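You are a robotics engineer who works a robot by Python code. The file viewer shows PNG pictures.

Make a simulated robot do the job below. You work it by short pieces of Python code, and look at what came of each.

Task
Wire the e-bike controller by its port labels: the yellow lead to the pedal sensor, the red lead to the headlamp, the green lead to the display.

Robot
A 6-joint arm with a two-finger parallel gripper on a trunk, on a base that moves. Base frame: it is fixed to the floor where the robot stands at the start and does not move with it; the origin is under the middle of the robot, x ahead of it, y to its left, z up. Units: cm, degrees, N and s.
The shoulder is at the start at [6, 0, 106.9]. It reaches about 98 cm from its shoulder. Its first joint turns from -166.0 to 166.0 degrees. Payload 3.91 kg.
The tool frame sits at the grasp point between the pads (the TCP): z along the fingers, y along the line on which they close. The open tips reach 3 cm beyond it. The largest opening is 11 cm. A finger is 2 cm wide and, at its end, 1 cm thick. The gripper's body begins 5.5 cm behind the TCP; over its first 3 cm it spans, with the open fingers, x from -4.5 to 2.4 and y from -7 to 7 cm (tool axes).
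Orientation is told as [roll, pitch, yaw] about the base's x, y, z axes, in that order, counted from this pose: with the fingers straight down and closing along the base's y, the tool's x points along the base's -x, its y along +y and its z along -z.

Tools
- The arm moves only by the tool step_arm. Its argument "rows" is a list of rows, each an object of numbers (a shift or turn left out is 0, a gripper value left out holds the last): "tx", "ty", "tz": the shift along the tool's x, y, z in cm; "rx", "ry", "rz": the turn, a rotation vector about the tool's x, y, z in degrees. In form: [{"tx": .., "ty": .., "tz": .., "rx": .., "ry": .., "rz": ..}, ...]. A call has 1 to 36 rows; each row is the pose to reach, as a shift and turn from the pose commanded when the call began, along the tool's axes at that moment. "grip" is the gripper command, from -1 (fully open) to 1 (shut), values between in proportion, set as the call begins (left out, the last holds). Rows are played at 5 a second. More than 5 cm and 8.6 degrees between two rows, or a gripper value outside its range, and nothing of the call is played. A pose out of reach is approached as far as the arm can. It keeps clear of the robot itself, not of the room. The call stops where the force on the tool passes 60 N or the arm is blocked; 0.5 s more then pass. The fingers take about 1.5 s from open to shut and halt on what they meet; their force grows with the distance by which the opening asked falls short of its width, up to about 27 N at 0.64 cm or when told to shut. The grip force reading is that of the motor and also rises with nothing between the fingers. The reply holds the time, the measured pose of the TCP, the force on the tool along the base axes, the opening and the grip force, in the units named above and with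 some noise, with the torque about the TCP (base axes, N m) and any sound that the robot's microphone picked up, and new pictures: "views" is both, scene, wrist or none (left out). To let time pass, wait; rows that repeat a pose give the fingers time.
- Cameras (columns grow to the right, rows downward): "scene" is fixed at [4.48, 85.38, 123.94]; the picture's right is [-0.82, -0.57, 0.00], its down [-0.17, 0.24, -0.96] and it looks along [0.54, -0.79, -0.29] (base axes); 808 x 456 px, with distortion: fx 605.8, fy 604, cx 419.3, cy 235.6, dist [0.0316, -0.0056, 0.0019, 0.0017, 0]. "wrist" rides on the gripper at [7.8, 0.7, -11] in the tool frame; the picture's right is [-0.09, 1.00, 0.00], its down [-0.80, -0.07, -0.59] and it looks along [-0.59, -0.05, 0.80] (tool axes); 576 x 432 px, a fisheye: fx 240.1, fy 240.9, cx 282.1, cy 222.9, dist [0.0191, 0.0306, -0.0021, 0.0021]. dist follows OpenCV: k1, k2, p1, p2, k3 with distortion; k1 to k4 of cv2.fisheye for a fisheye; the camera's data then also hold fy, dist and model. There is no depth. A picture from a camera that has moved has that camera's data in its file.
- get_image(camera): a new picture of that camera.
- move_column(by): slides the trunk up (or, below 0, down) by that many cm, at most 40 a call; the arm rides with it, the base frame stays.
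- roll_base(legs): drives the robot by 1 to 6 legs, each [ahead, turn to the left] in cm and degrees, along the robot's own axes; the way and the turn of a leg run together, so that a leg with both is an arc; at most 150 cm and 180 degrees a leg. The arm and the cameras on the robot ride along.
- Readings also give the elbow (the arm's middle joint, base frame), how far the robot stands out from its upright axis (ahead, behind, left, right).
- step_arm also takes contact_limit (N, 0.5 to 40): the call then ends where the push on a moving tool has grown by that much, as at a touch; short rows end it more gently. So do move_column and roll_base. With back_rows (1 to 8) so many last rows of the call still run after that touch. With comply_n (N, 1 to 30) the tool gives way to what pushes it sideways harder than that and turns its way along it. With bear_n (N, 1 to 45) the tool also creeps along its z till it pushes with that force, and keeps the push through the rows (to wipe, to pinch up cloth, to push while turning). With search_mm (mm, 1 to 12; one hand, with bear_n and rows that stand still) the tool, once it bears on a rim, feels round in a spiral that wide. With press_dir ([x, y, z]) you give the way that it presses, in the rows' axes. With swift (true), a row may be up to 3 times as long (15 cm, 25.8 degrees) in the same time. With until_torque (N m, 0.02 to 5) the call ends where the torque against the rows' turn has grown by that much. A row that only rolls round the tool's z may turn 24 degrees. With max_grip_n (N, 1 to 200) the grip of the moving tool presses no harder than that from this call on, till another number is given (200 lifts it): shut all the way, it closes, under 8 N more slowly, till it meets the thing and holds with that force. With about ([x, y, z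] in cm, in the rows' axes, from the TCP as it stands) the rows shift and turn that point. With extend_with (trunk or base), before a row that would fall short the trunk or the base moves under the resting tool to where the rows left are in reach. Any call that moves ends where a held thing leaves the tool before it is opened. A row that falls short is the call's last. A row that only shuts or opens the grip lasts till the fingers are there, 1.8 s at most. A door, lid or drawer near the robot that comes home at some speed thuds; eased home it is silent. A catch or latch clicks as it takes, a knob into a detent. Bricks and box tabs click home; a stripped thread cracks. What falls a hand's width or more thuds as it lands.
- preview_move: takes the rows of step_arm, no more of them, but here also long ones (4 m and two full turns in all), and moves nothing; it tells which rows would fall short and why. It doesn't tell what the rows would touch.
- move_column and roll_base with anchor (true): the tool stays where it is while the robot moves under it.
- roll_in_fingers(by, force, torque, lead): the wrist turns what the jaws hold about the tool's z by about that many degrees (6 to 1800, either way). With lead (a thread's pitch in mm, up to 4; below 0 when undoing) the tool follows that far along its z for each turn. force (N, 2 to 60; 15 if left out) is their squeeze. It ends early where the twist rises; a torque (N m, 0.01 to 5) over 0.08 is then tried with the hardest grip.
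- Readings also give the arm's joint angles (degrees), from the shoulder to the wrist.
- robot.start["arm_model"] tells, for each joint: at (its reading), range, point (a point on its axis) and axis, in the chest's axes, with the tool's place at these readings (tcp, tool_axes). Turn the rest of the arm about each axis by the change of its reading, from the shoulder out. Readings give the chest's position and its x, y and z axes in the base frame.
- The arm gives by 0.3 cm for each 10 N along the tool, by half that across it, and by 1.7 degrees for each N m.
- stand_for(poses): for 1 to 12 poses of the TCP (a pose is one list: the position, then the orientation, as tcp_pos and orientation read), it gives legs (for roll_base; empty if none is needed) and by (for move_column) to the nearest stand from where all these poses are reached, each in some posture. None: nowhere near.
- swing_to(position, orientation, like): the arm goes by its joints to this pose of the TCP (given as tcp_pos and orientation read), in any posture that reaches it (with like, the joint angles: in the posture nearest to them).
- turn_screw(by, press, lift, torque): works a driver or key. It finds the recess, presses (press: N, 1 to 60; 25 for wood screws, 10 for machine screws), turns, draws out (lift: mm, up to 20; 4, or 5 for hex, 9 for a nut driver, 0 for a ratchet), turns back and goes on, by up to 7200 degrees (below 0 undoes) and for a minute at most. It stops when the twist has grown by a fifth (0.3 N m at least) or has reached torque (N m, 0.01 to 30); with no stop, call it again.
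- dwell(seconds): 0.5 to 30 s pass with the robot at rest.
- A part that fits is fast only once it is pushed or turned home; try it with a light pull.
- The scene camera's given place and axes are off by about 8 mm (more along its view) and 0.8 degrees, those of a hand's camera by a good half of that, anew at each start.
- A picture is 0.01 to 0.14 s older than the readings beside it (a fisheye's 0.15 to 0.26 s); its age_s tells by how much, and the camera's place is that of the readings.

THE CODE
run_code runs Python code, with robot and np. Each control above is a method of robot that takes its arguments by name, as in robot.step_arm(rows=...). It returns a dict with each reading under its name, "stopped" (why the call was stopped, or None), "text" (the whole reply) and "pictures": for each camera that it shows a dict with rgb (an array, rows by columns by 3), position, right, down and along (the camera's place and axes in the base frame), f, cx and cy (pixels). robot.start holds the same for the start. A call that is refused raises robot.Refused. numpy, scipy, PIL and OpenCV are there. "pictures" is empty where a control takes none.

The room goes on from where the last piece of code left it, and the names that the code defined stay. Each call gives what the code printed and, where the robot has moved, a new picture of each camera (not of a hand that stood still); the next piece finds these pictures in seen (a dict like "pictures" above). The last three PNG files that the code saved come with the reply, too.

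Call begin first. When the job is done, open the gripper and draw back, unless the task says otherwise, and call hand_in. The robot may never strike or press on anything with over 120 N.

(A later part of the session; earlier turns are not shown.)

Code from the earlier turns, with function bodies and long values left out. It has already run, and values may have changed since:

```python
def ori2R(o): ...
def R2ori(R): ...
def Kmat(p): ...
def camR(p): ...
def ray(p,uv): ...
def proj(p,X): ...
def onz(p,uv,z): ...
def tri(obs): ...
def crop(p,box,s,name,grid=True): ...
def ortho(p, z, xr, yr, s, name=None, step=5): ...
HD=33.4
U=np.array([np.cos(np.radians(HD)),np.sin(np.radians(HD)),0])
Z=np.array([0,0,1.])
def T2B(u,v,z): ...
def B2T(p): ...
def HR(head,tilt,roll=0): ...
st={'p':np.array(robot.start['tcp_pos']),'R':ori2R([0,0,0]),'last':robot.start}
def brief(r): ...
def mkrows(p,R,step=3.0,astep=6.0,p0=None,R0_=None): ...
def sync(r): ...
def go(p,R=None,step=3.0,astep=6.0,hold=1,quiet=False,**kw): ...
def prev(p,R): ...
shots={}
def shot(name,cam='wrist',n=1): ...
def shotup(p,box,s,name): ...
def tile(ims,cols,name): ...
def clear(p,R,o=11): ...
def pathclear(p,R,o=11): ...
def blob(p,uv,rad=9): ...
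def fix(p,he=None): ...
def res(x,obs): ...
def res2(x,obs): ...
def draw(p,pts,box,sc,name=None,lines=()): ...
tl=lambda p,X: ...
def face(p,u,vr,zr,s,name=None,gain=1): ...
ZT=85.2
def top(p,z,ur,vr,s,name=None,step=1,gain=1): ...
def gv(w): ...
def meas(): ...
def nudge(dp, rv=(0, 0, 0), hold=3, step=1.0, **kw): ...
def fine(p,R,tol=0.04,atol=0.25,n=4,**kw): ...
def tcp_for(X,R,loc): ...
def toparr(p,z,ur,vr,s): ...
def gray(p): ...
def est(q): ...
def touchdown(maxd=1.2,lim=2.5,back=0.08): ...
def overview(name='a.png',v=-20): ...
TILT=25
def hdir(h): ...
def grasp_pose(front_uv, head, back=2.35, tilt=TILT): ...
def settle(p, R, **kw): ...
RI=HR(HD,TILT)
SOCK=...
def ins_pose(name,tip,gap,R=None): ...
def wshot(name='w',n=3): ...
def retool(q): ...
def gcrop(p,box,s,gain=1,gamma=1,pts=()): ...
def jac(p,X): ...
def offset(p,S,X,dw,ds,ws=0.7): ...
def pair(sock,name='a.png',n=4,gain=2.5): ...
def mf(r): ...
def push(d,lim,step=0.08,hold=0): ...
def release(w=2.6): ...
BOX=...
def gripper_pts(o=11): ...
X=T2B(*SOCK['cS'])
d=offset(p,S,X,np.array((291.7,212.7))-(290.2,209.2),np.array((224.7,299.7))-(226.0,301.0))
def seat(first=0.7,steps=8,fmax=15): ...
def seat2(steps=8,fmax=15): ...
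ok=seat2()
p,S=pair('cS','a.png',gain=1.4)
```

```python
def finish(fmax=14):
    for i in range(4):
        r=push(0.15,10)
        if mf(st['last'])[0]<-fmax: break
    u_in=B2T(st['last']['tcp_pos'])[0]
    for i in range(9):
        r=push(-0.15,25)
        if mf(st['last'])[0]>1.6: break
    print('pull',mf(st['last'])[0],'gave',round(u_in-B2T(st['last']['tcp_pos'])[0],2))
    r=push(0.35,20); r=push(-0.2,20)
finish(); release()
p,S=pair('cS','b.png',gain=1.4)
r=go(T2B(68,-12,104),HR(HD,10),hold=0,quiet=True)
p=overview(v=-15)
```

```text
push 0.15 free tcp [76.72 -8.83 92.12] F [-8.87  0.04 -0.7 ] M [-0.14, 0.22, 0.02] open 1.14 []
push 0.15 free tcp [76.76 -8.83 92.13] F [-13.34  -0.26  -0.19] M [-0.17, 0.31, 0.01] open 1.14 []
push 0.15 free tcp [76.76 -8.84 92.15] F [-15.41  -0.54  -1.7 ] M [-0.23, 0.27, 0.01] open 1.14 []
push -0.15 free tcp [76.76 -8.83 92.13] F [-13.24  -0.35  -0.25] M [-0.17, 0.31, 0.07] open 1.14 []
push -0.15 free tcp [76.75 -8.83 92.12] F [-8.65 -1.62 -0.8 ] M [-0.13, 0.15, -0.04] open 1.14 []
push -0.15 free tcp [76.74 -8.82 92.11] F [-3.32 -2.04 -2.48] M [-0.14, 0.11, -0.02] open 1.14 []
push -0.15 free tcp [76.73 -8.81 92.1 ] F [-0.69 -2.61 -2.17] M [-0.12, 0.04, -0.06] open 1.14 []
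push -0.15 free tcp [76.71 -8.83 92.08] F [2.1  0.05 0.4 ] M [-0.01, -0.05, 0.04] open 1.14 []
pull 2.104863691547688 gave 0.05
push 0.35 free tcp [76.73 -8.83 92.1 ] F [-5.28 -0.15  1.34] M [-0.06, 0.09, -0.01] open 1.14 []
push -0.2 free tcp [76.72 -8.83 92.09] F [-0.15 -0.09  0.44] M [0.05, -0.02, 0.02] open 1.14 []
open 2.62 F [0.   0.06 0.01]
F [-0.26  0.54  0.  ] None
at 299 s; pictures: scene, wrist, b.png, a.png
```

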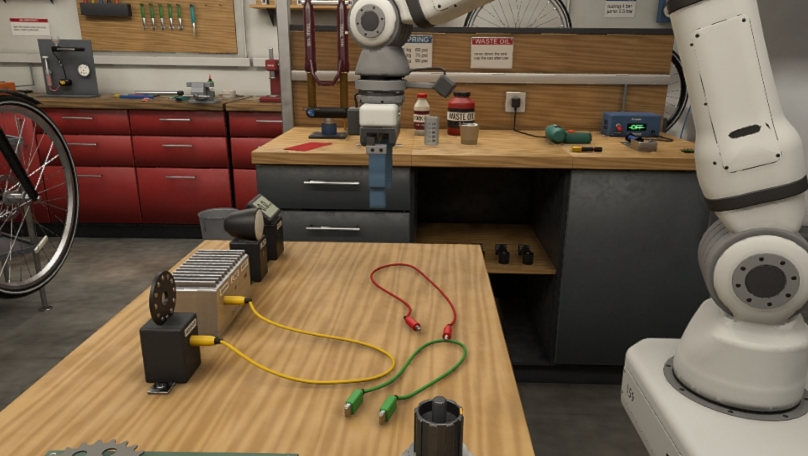

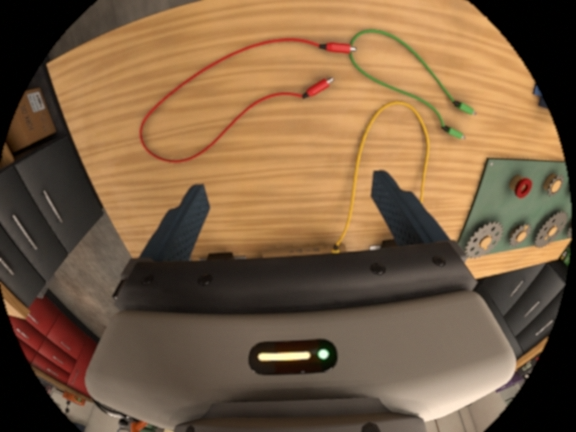

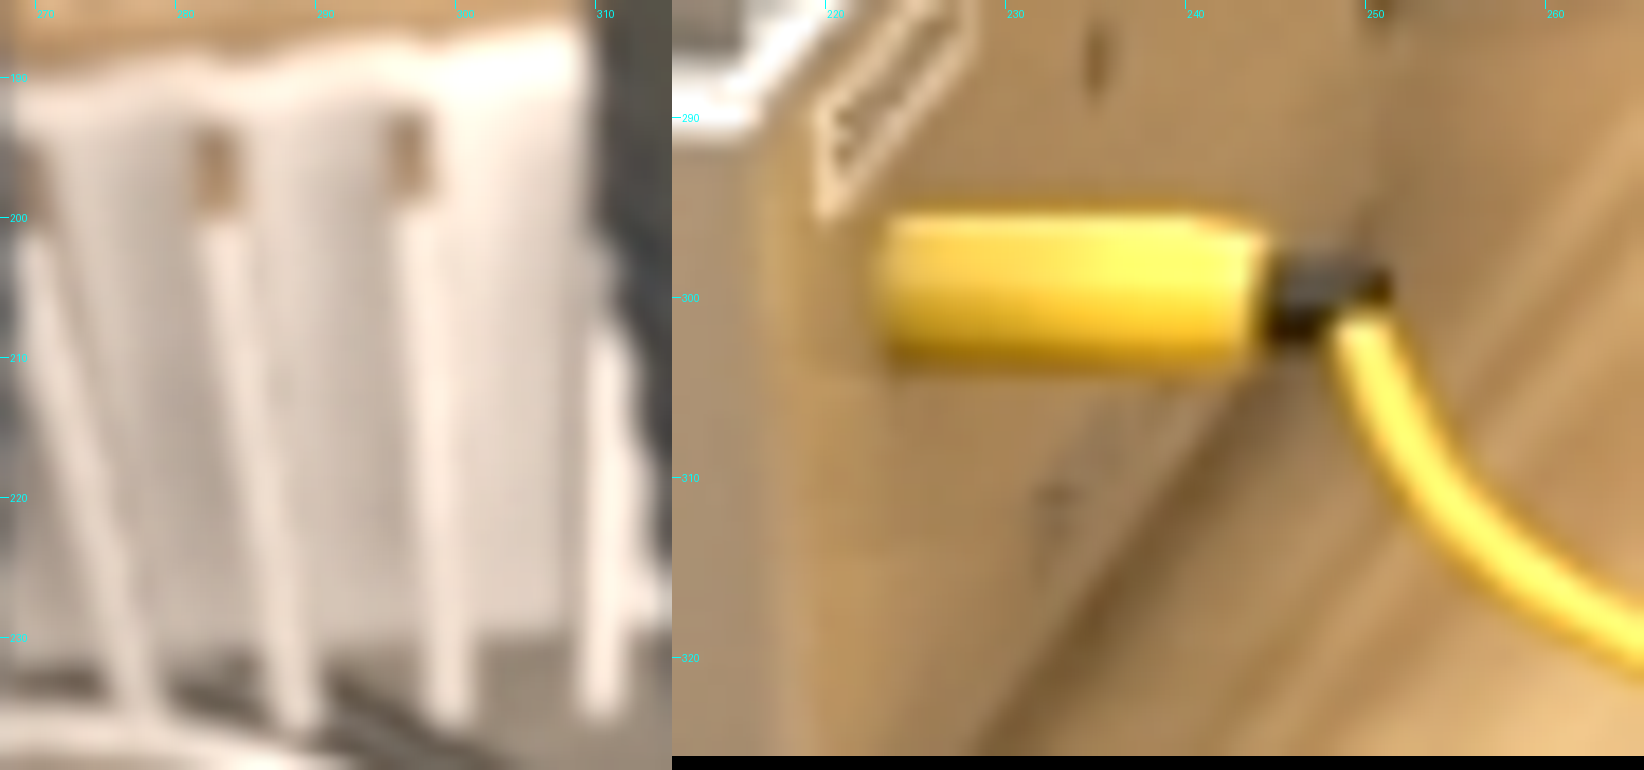

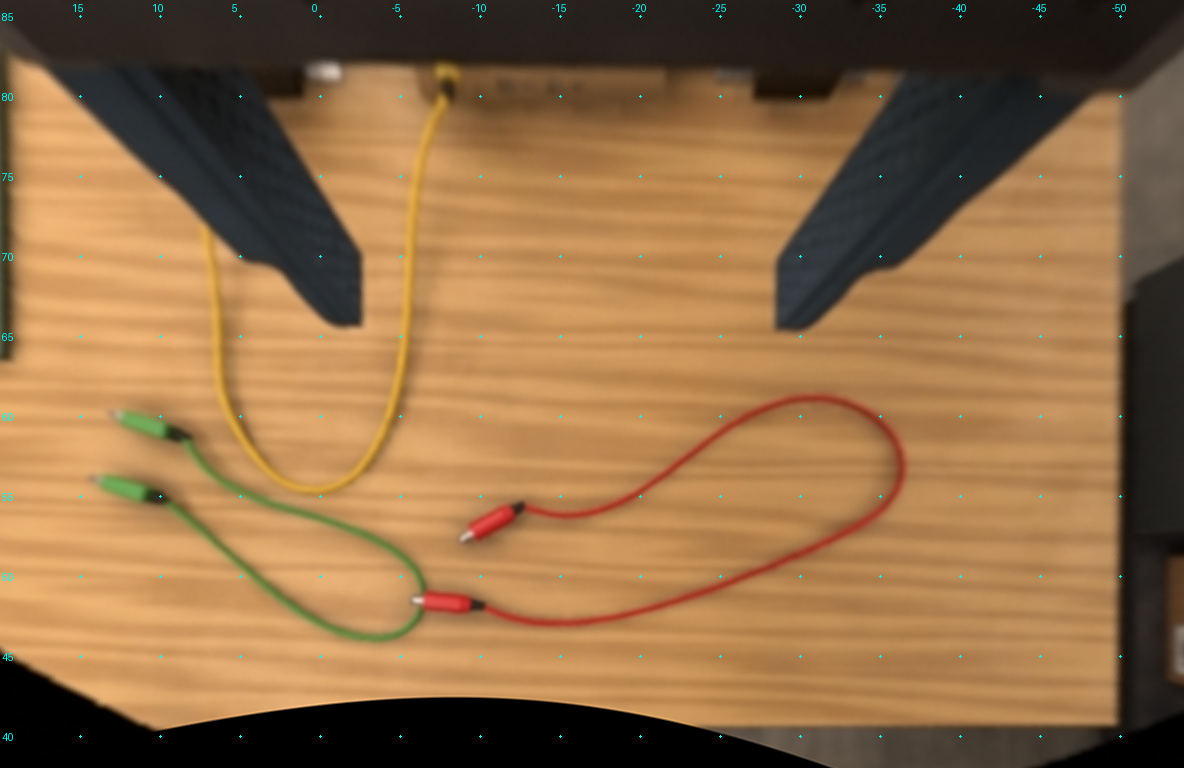

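```python
BOX.append(((74.5,-9.7,88.5),(79.3,-8.2,90.2)))
tp,tR=grasp_pose((52.6,-9.6),119)
prev(tp+6*Z,tR); print(pathclear(tp+6*Z,tR))
r=go(tp+12*Z,tR,hold=0,grip=gv(3.0),quiet=True)
r=go(tp+5*Z+2*hdir(119),tR,hold=4)
p=wshot('r1v'); top(p,ZT+.65,(46,57),(-15,-4),70,'a.png')
```

```text
every row is in reach
[ 6.   13.81]
t 304.8 stop: None | tcpT [ 52.77 -10.4   93.32] ori [0.0, -25.0, 152.2] | F(T) [ 0.44 -0.05  0.4 ] M [-0.01, -0.04, 0.01] open 3.03 gf 0.0 | j [20.6, 22.0, 0.0, 111.4, 17.5, 67.1, -149.1]
    mean force [-0.13, -0.27, -0.22]
    joints allow a turn about the tool's z of [320.0, -20.0]
   err [ 0.09 -0.1   0.11] [-0.  -0.  -0.2]
at 305 s; pictures: scene, wrist, a.png
```

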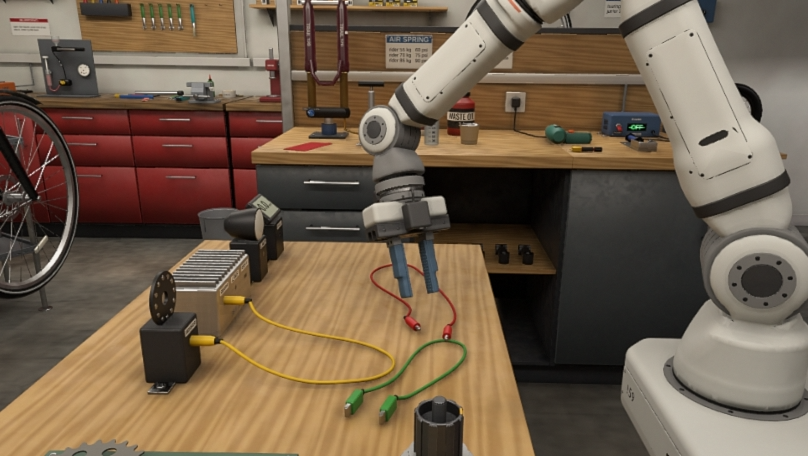

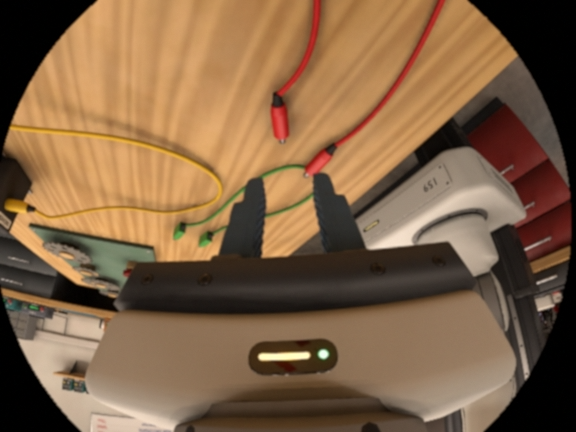

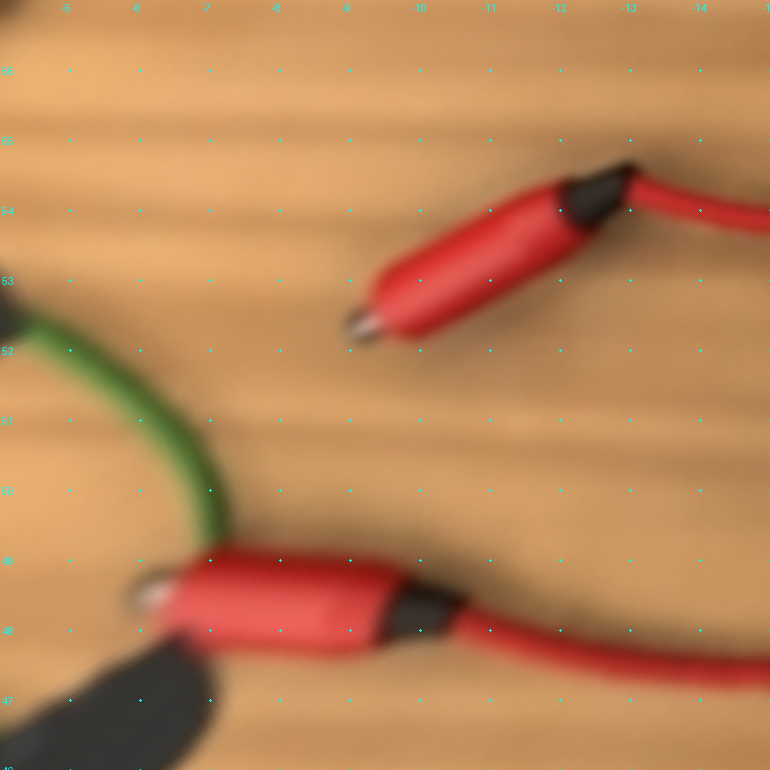

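```python
def pick(front,h,name,w=2.6,back=2.35,lift=(0,0,3),tilt=TILT,wmid=1.5):
    tp,tR=grasp_pose(front,h,back,tilt); print('clear',clear(tp,tR,w))
    r=go(tp+2.5*Z,tR,hold=3,step=0.8,grip=gv(w),quiet=True)
    r=go(tp+0.6*Z,tR,hold=1,step=0.4,contact_limit=4,quiet=True)
    if r['stopped']: return
    touchdown()
    p=wshot(name+'0'); i1=crop(p,(240,130,340,240),6,None)
    r=go(st['p'],grip=gv(wmid),hold=3,quiet=True)
    r=go(st['p'],grip=1,hold=5)
    p=wshot(name+'1'); i2=crop(p,(240,130,340,240),6,None)
    r=nudge(T2B(*lift),hold=3); print(r['opening'],mf(r))
    p=wshot(name+'2'); i3=crop(p,(240,130,340,240),6,None)
    tile([i1,i2,i3],3,'a.png')
pick((52.64,-9.67),119.7,'ra')
S=shot('S','scene',n=4); crop(S,(370,270,470,350),10,'b.png')
```

```text
clear (0.0, 12.69)
t 310.9 stop: stopped in row 12: the force on the tool changed by as much as was asked; the commanded pose now lies on the row's line, as far along as the tool got | tcpT [ 53.69 -12.11  88.14] ori [0.1, -25.3, 152.8] | F(T) [0.38 0.94 0.5 ] M [0.01, 0.05, -0.03] open 2.63 gf 0.1 | j [22.1, 28.7, 0.0, 110.4, 17.5, 62.2, -152.5]
    joints allow a turn about the tool's z of [320.0, -20.0]
    stopped in row 12 the force on the tool changed by as much as was asked; the commanded pose now lies on the row's line, as far along as the tool got
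   err [-0.04 -0.02  0.53] [ 0.06  0.31 -0.26]
touchdown z 88.14 F [-0.56  0.17  0.87]
t 314.8 stop: None | tcpT [ 53.71 -12.13  88.14] ori [0.1, -25.3, 152.8] | F(T) [-0.39 -0.58  0.4 ] M [0.0, -0.04, 0.0] open 1.11 gf 26.5 | j [22.1, 28.8, 0.0, 110.3, 17.5, 62.2, -152.4]
    mean force [-0.19, 0.01, 0.88]
    joints allow a turn about the tool's z of [320.0, -20.0]
   err [-0.01 -0.03 -0.08] [ 0.06  0.31 -0.26]
1.11 [-0.26 -0.02 -0.08]
at 316 s; pictures: scene, wrist, a.png, b.png
```

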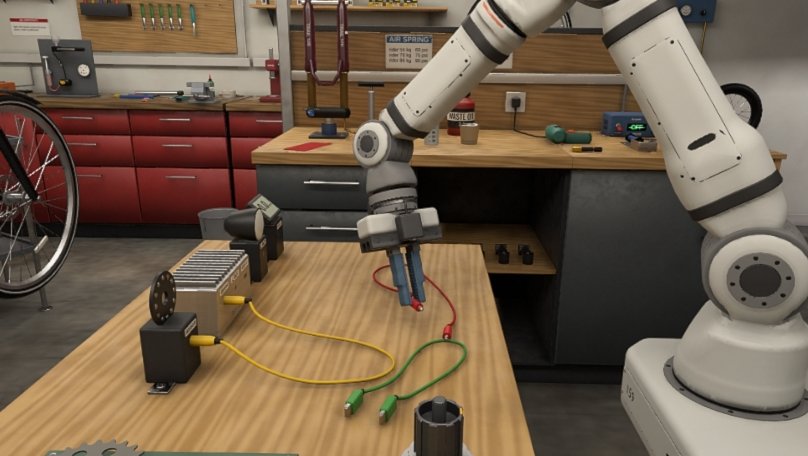

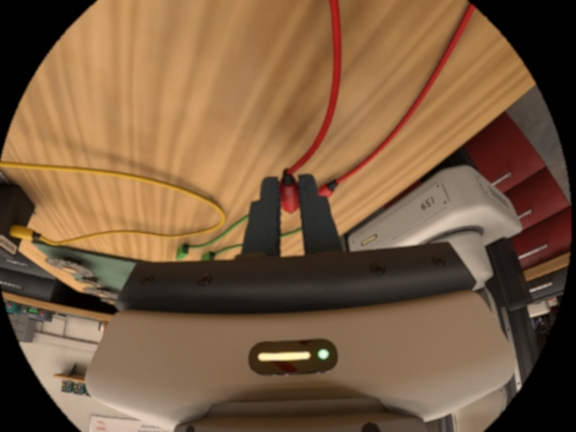

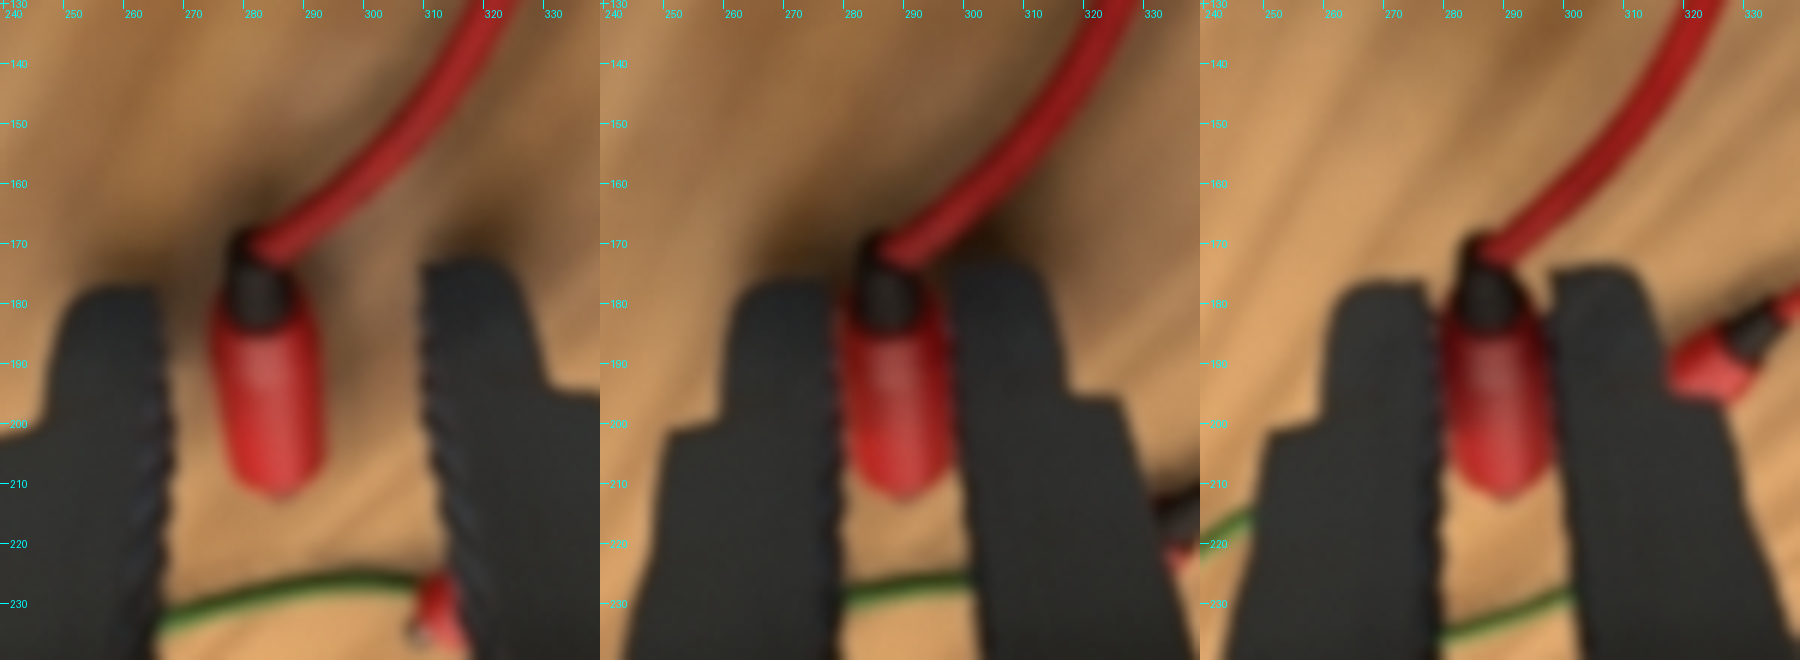

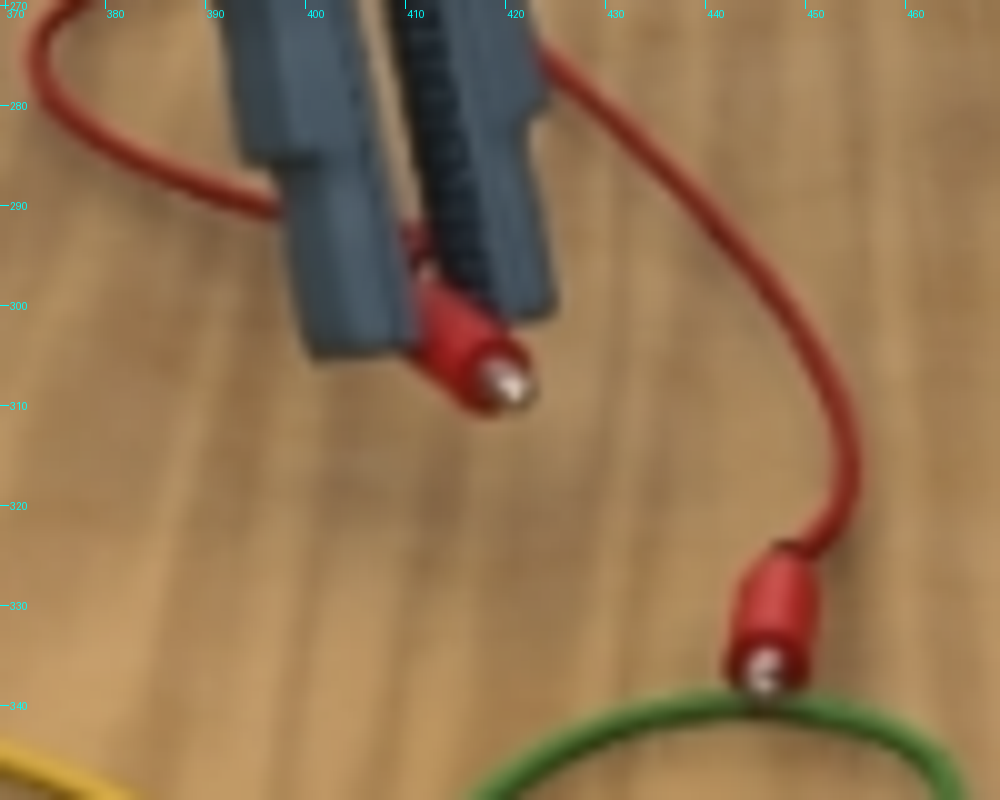

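```python
p=retool(shots['ra1']); X=onz(p,(290.5,211.5),ZT+.6); tipR=p['R'].T@(X-p['tcp']); print(B2T(X),tipR)
ims=[]
for (u,v,z,h) in ((59,-13,95,85),(66,-17,95,50),(70.5,-24,94,18)):
    r=go(T2B(u,v,z),HR(HD+h,TILT),hold=0,step=0.8,astep=4,quiet=True)
    S=shot('S','scene'); ims.append(crop(S,(220,200,500,370),2,None))
tp=ins_pose('lamp',tipR,3.0); print(pathclear(tp,RI,1.2))
r=go(tp,RI,hold=3,step=0.8,astep=4)
tile(ims,3,'b.png')
r=nudge(2.1*U,hold=4,step=0.5,contact_limit=3); brief(r)
p,S=pair('lamp','a.png')
```

```text
[51.92 -9.   85.8 ] [-2.34 -0.28  3.69]
[3.7  4.42]
t 326.3 stop: None | tcpT [ 72.88 -29.17  91.83] ori [-0.1, -24.8, 33.2] | F(T) [-0.22  0.03  0.  ] M [0.01, 0.01, -0.02] open 1.11 gf 26.8 | j [28.2, 36.5, 0.0, 89.0, 20.4, 34.0, -42.7]
    mean force [0.35, 0.02, 0.03]
    joints allow a turn about the tool's z of [210.0, -130.0]
   err [ 0.11 -0.23 -0.07] [-0.19  0.12 -0.24]
t 328.3 stop: None | tcpT [ 74.83 -29.12  91.96] ori [-0.1, -24.8, 33.3] | F(T) [-0.75  0.86 -1.3 ] M [-0.02, -0.01, 0.0] open 1.11 gf 27.0 | j [27.3, 38.8, 0.0, 84.7, 19.0, 35.6, -40.4]
    mean force [0.05, 0.1, -0.22]
    joints allow a turn about the tool's z of [210.0, -130.0]
at 328 s; pictures: scene, wrist, b.png, a.png
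```

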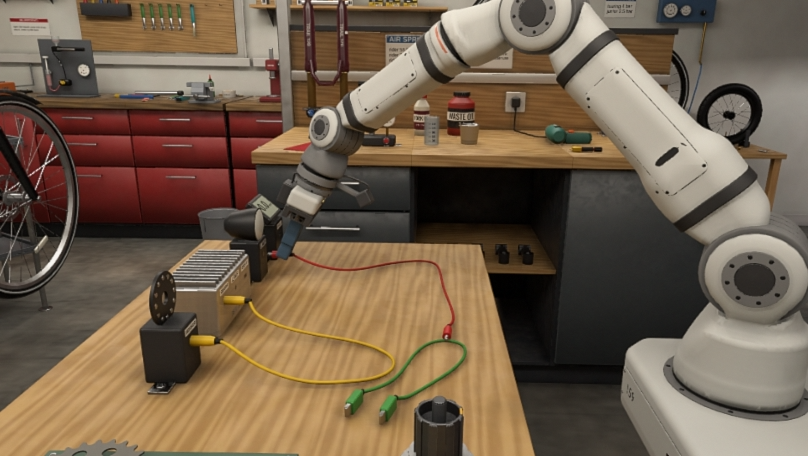

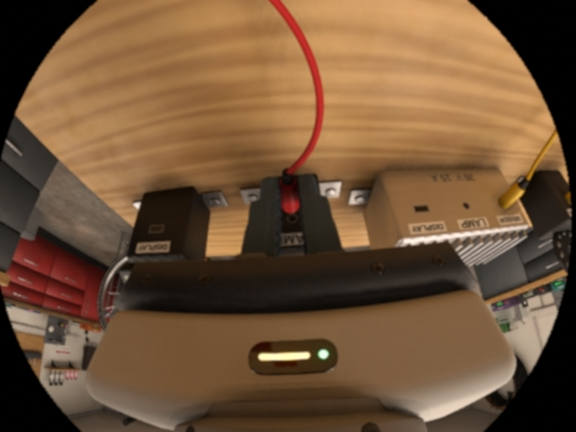

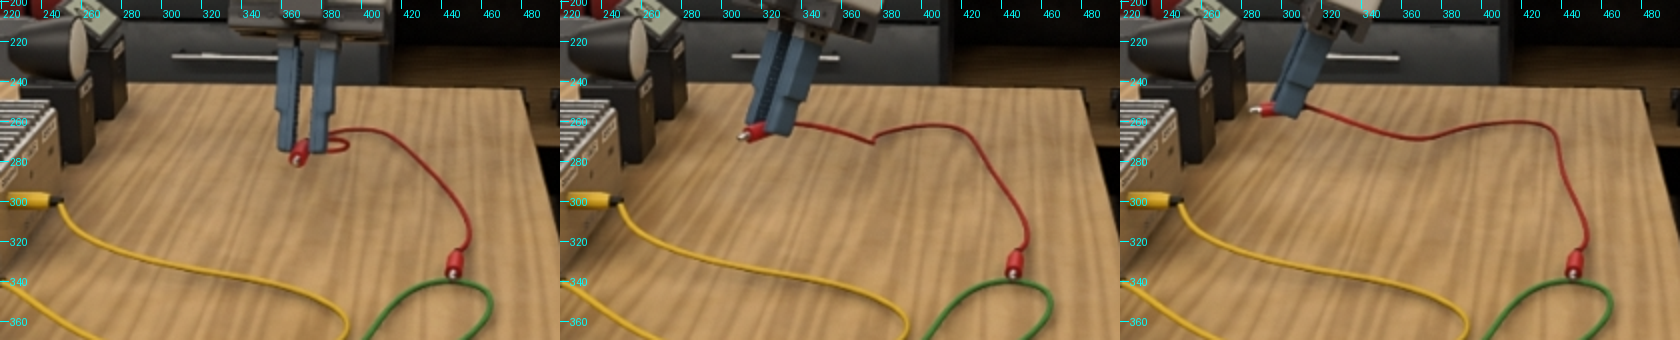

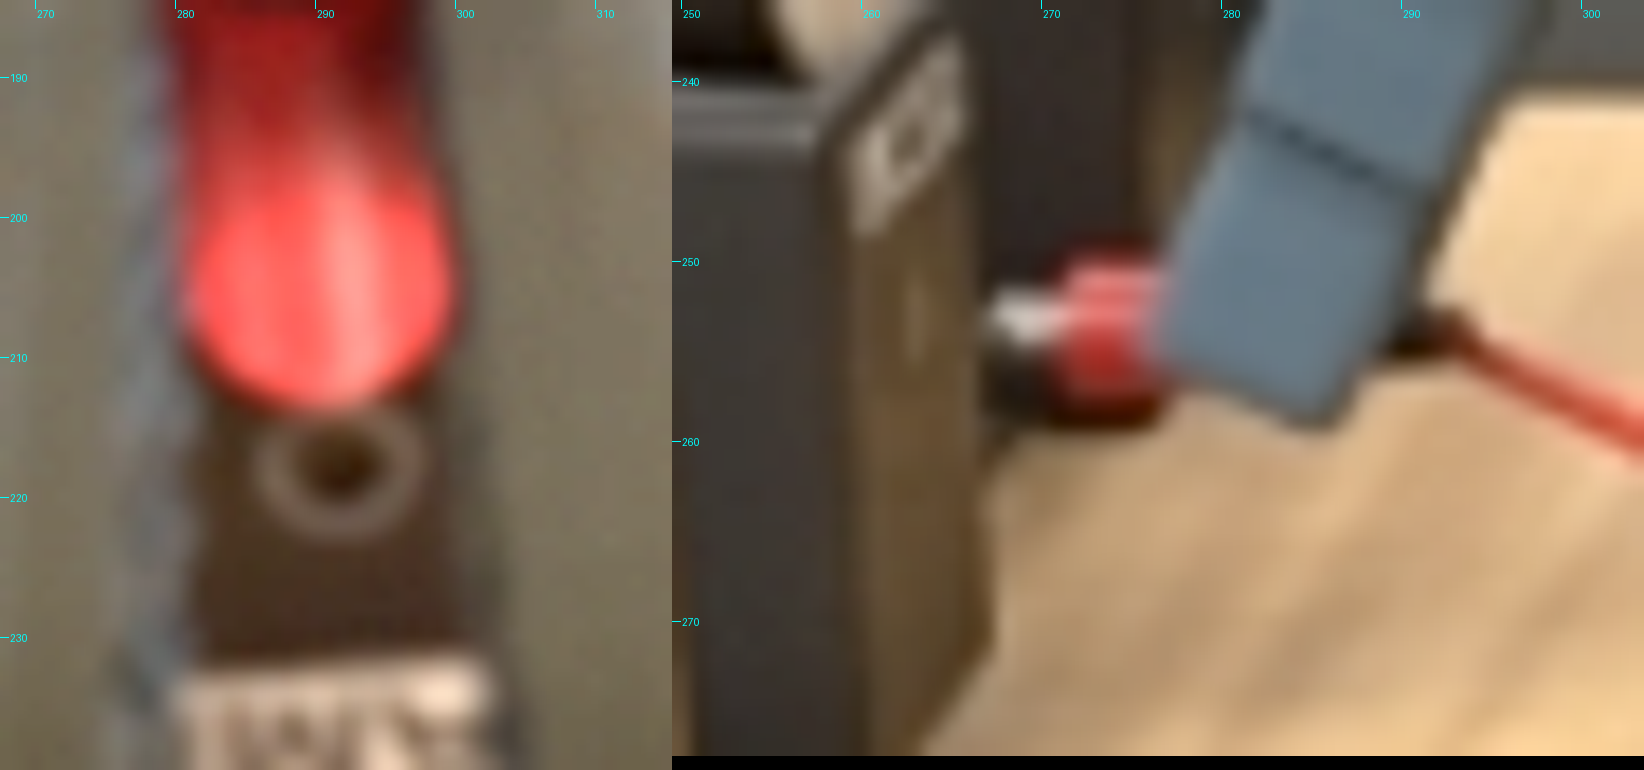

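```python
X=T2B(*SOCK['lamp'])
d=offset(p,S,X,np.array((291.6,217.7))-(290.5,211.5),np.array((263,253.2))-(266.9,253.7))
r=nudge(T2B(d[0]-0.2,d[1],d[2]),hold=4,step=0.2)
p,S=pair('lamp','a.png')
```

```text
socket - tip (u,v,z) [0.68 0.05 0.16] res [ 0.01 -0.08 -0.13 -0.23]
at 330 s; pictures: scene, wrist, a.png
```

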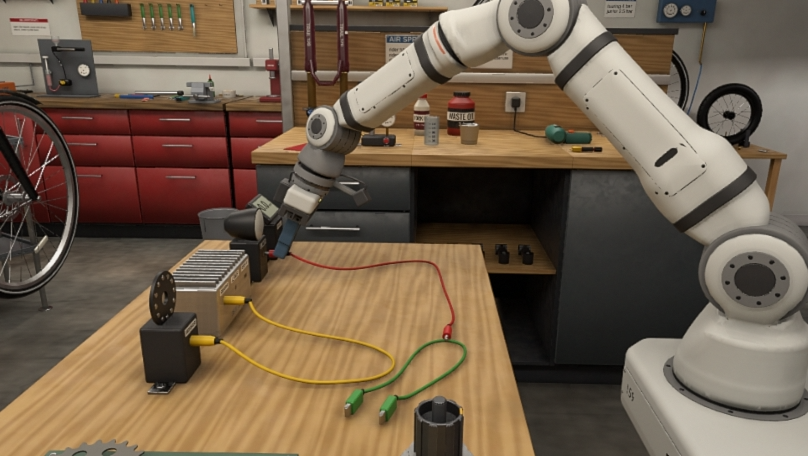

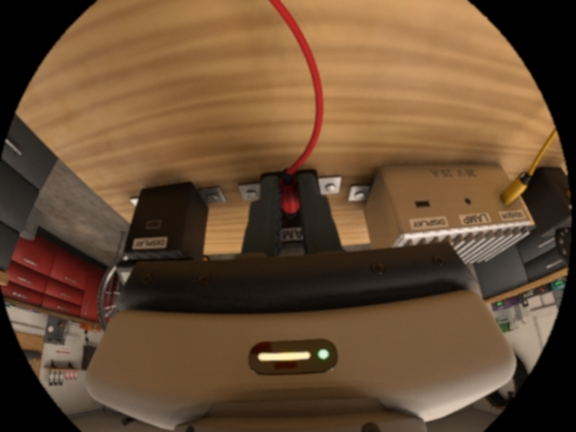

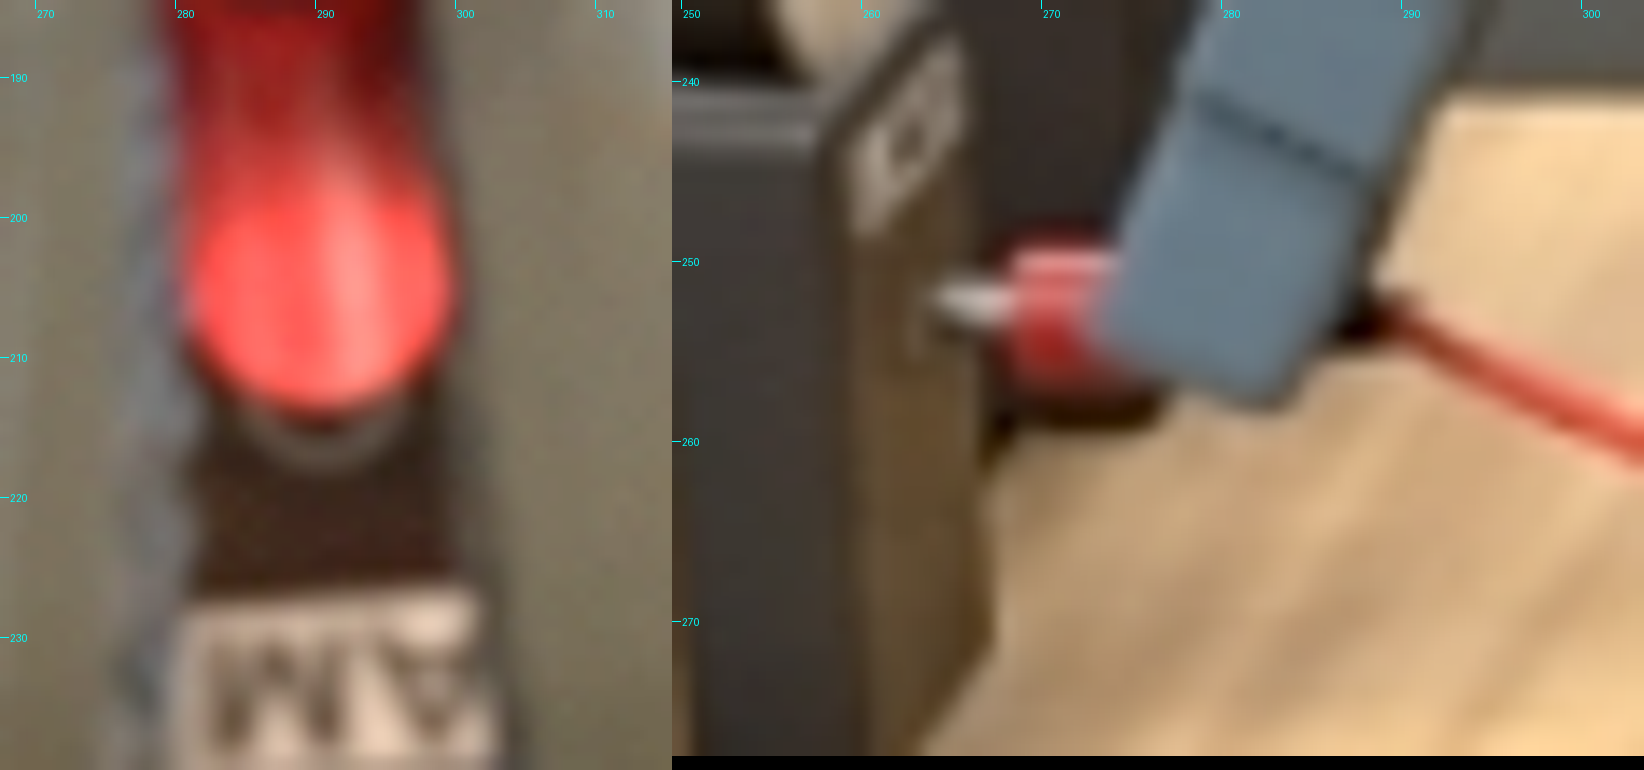

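```python
r=nudge(T2B(0,0,-0.06),hold=2)
r=push(0.55,5)
p,S=pair('lamp','a.png')
print(B2T(st['last']['tcp_pos']))
```

```text
push 0.55 free tcp [ 75.65 -29.23  91.84] F [-3.91 -0.46  0.51] M [-0.04, 0.01, -0.04] open 1.11 []
[ 75.65 -29.23  91.84]
at 333 s; pictures: scene, wrist, a.png
```

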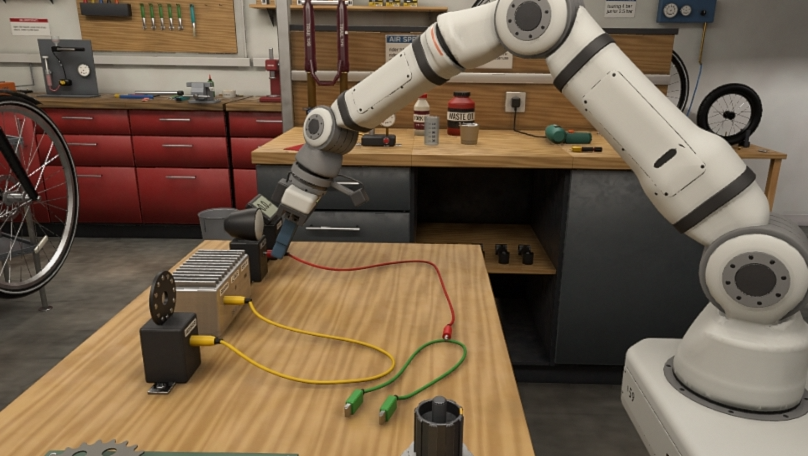

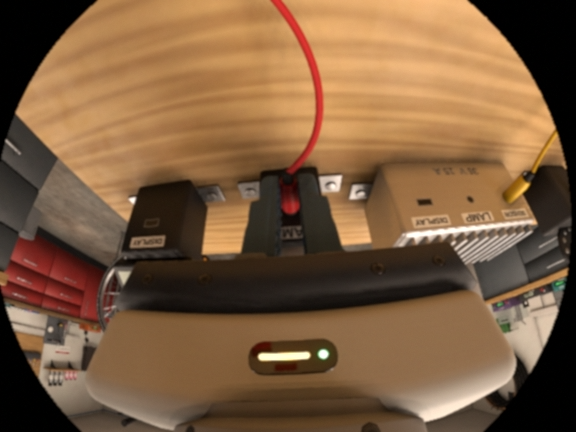

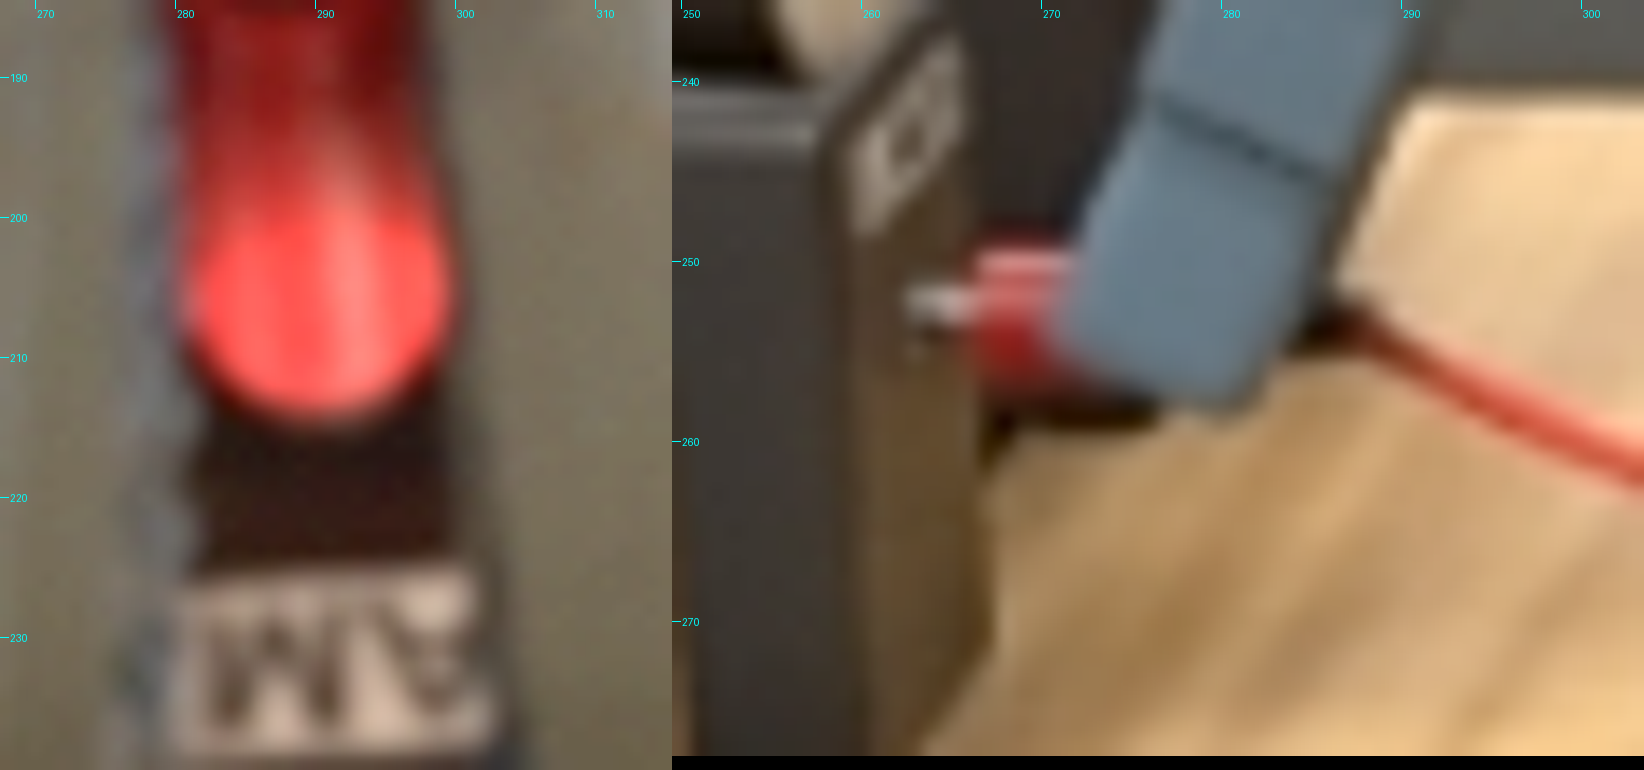

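```python
ok=seat2(6); print(ok)
p,S=pair('lamp','a.png')
```

```text
push 0.25 free tcp [ 75.86 -29.    92.1 ] F [-7.63  0.15  1.14] M [-0.05, 0.13, -0.02] open 1.11 []
push 0.25 free tcp [ 75.95 -29.09  91.92] F [-10.66  -0.17  -0.06] M [-0.18, 0.23, 0.01] open 1.11 []
push 0.25 free tcp [ 76.42 -29.07  92.03] F [-9.46 -0.51  0.1 ] M [-0.1, 0.14, -0.03] open 1.11 [('heard', 'snap')]
True
at 337 s; pictures: scene, wrist, a.png
```

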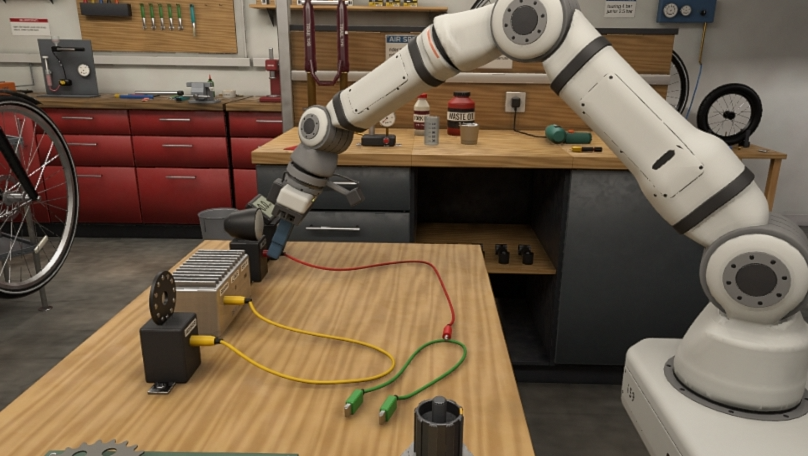

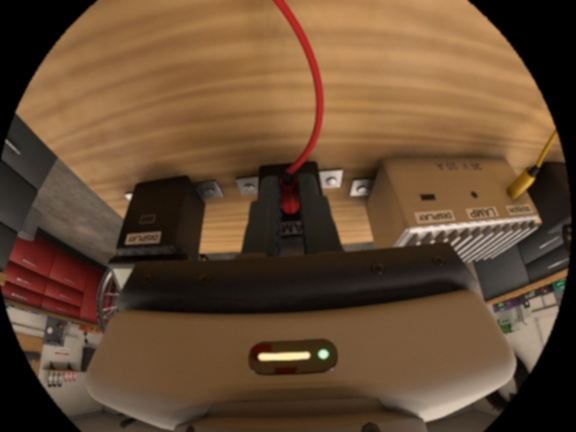

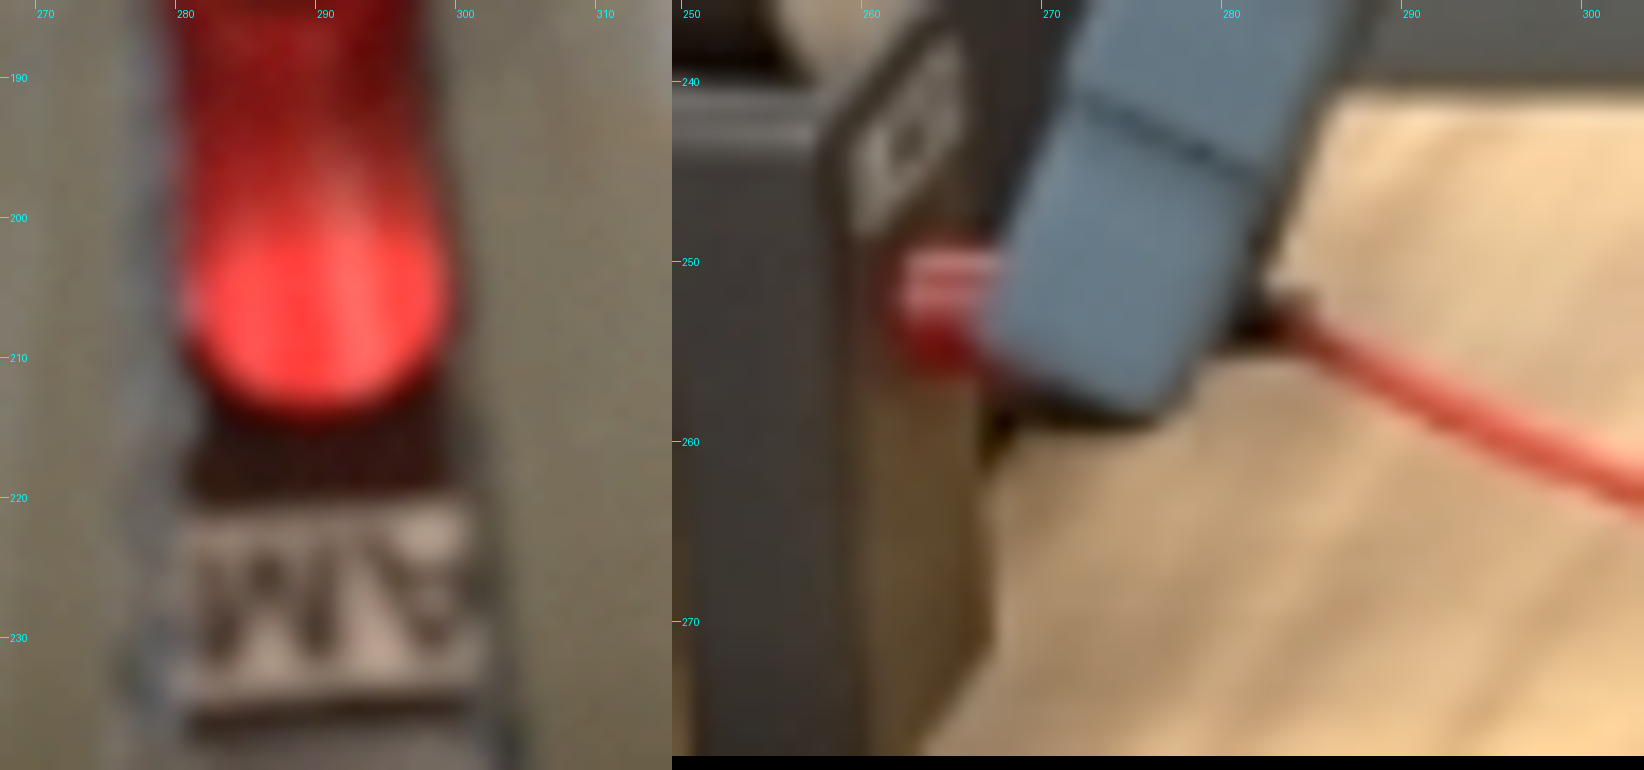

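```python
finish(); release()
p,S=pair('lamp','b.png')
BOX.append(((74.8,-30,88.5),(79.3,-28.5,90.2)))
r=go(T2B(64,-22,104),HR(HD+20,15),hold=0,quiet=True)
tp,tR=grasp_pose((48.4,-6.9),87)
print(pathclear(tp+8*Z,tR))
r=go(tp+10*Z,tR,hold=0,quiet=True)
r=go(tp+5*Z+3*hdir(87),tR,hold=4)
p=wshot('r2v'); top(p,ZT+.6,(43,54),(-14,-3),70,'a.png')
```

```text
push 0.15 free tcp [ 76.49 -29.08  92.05] F [-11.89  -0.75   0.88] M [-0.15, 0.26, 0.02] open 1.11 []
push 0.15 free tcp [ 76.5  -29.09  92.07] F [-14.68  -0.85   0.52] M [-0.21, 0.31, 0.0] open 1.11 []
push -0.15 free tcp [ 76.49 -29.08  92.05] F [-10.83  -1.31   1.93] M [-0.16, 0.19, 0.03] open 1.11 []
push -0.15 free tcp [ 76.49 -29.08  92.04] F [-7.84 -0.77  0.35] M [-0.18, 0.23, 0.0] open 1.11 []
push -0.15 free tcp [ 76.47 -29.08  92.03] F [-6.2  -0.49  1.38] M [-0.09, 0.13, -0.04] open 1.11 []
push -0.15 free tcp [ 76.45 -29.08  92.01] F [-0.21  0.02  1.77] M [0.0, -0.03, 0.01] open 1.11 []
push -0.15 free tcp [ 76.44 -29.07  92.  ] F [ 5.11 -0.78  0.83] M [0.05, -0.17, -0.04] open 1.11 []
pull 5.112823355921602 gave 0.06
push 0.35 free tcp [ 76.45 -29.05  92.02] F [-2.25 -2.66  0.6 ] M [-0.09, -0.01, -0.08] open 1.11 []
push -0.2 free tcp [ 76.45 -29.08  92.01] F [-2.55 -0.36  2.32] M [0.01, -0.03, -0.01] open 1.11 []
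open 2.62 F [-0.7  -0.03  0.74]
F [-0.31  0.2   0.39] None
[ 8.   11.91]
t 357.9 stop: None | tcpT [48.1  -6.66 93.13] ori [0.3, -25.0, 120.2] | F(T) [-0.06 -0.08 -0.3 ] M [0.01, 0.01, -0.04] open 2.62 gf 0.0 | j [21.7, 11.2, 0.0, 128.1, 29.9, 53.2, -129.1]
    mean force [0.04, 0.0, -0.19]
    joints allow a turn about the tool's z of [300.0, -40.0]
   err [-0.06 -0.12 -0.08] [-0.14  0.23 -0.07]
at 358 s; pictures: scene, wrist, b.png, a.png
```

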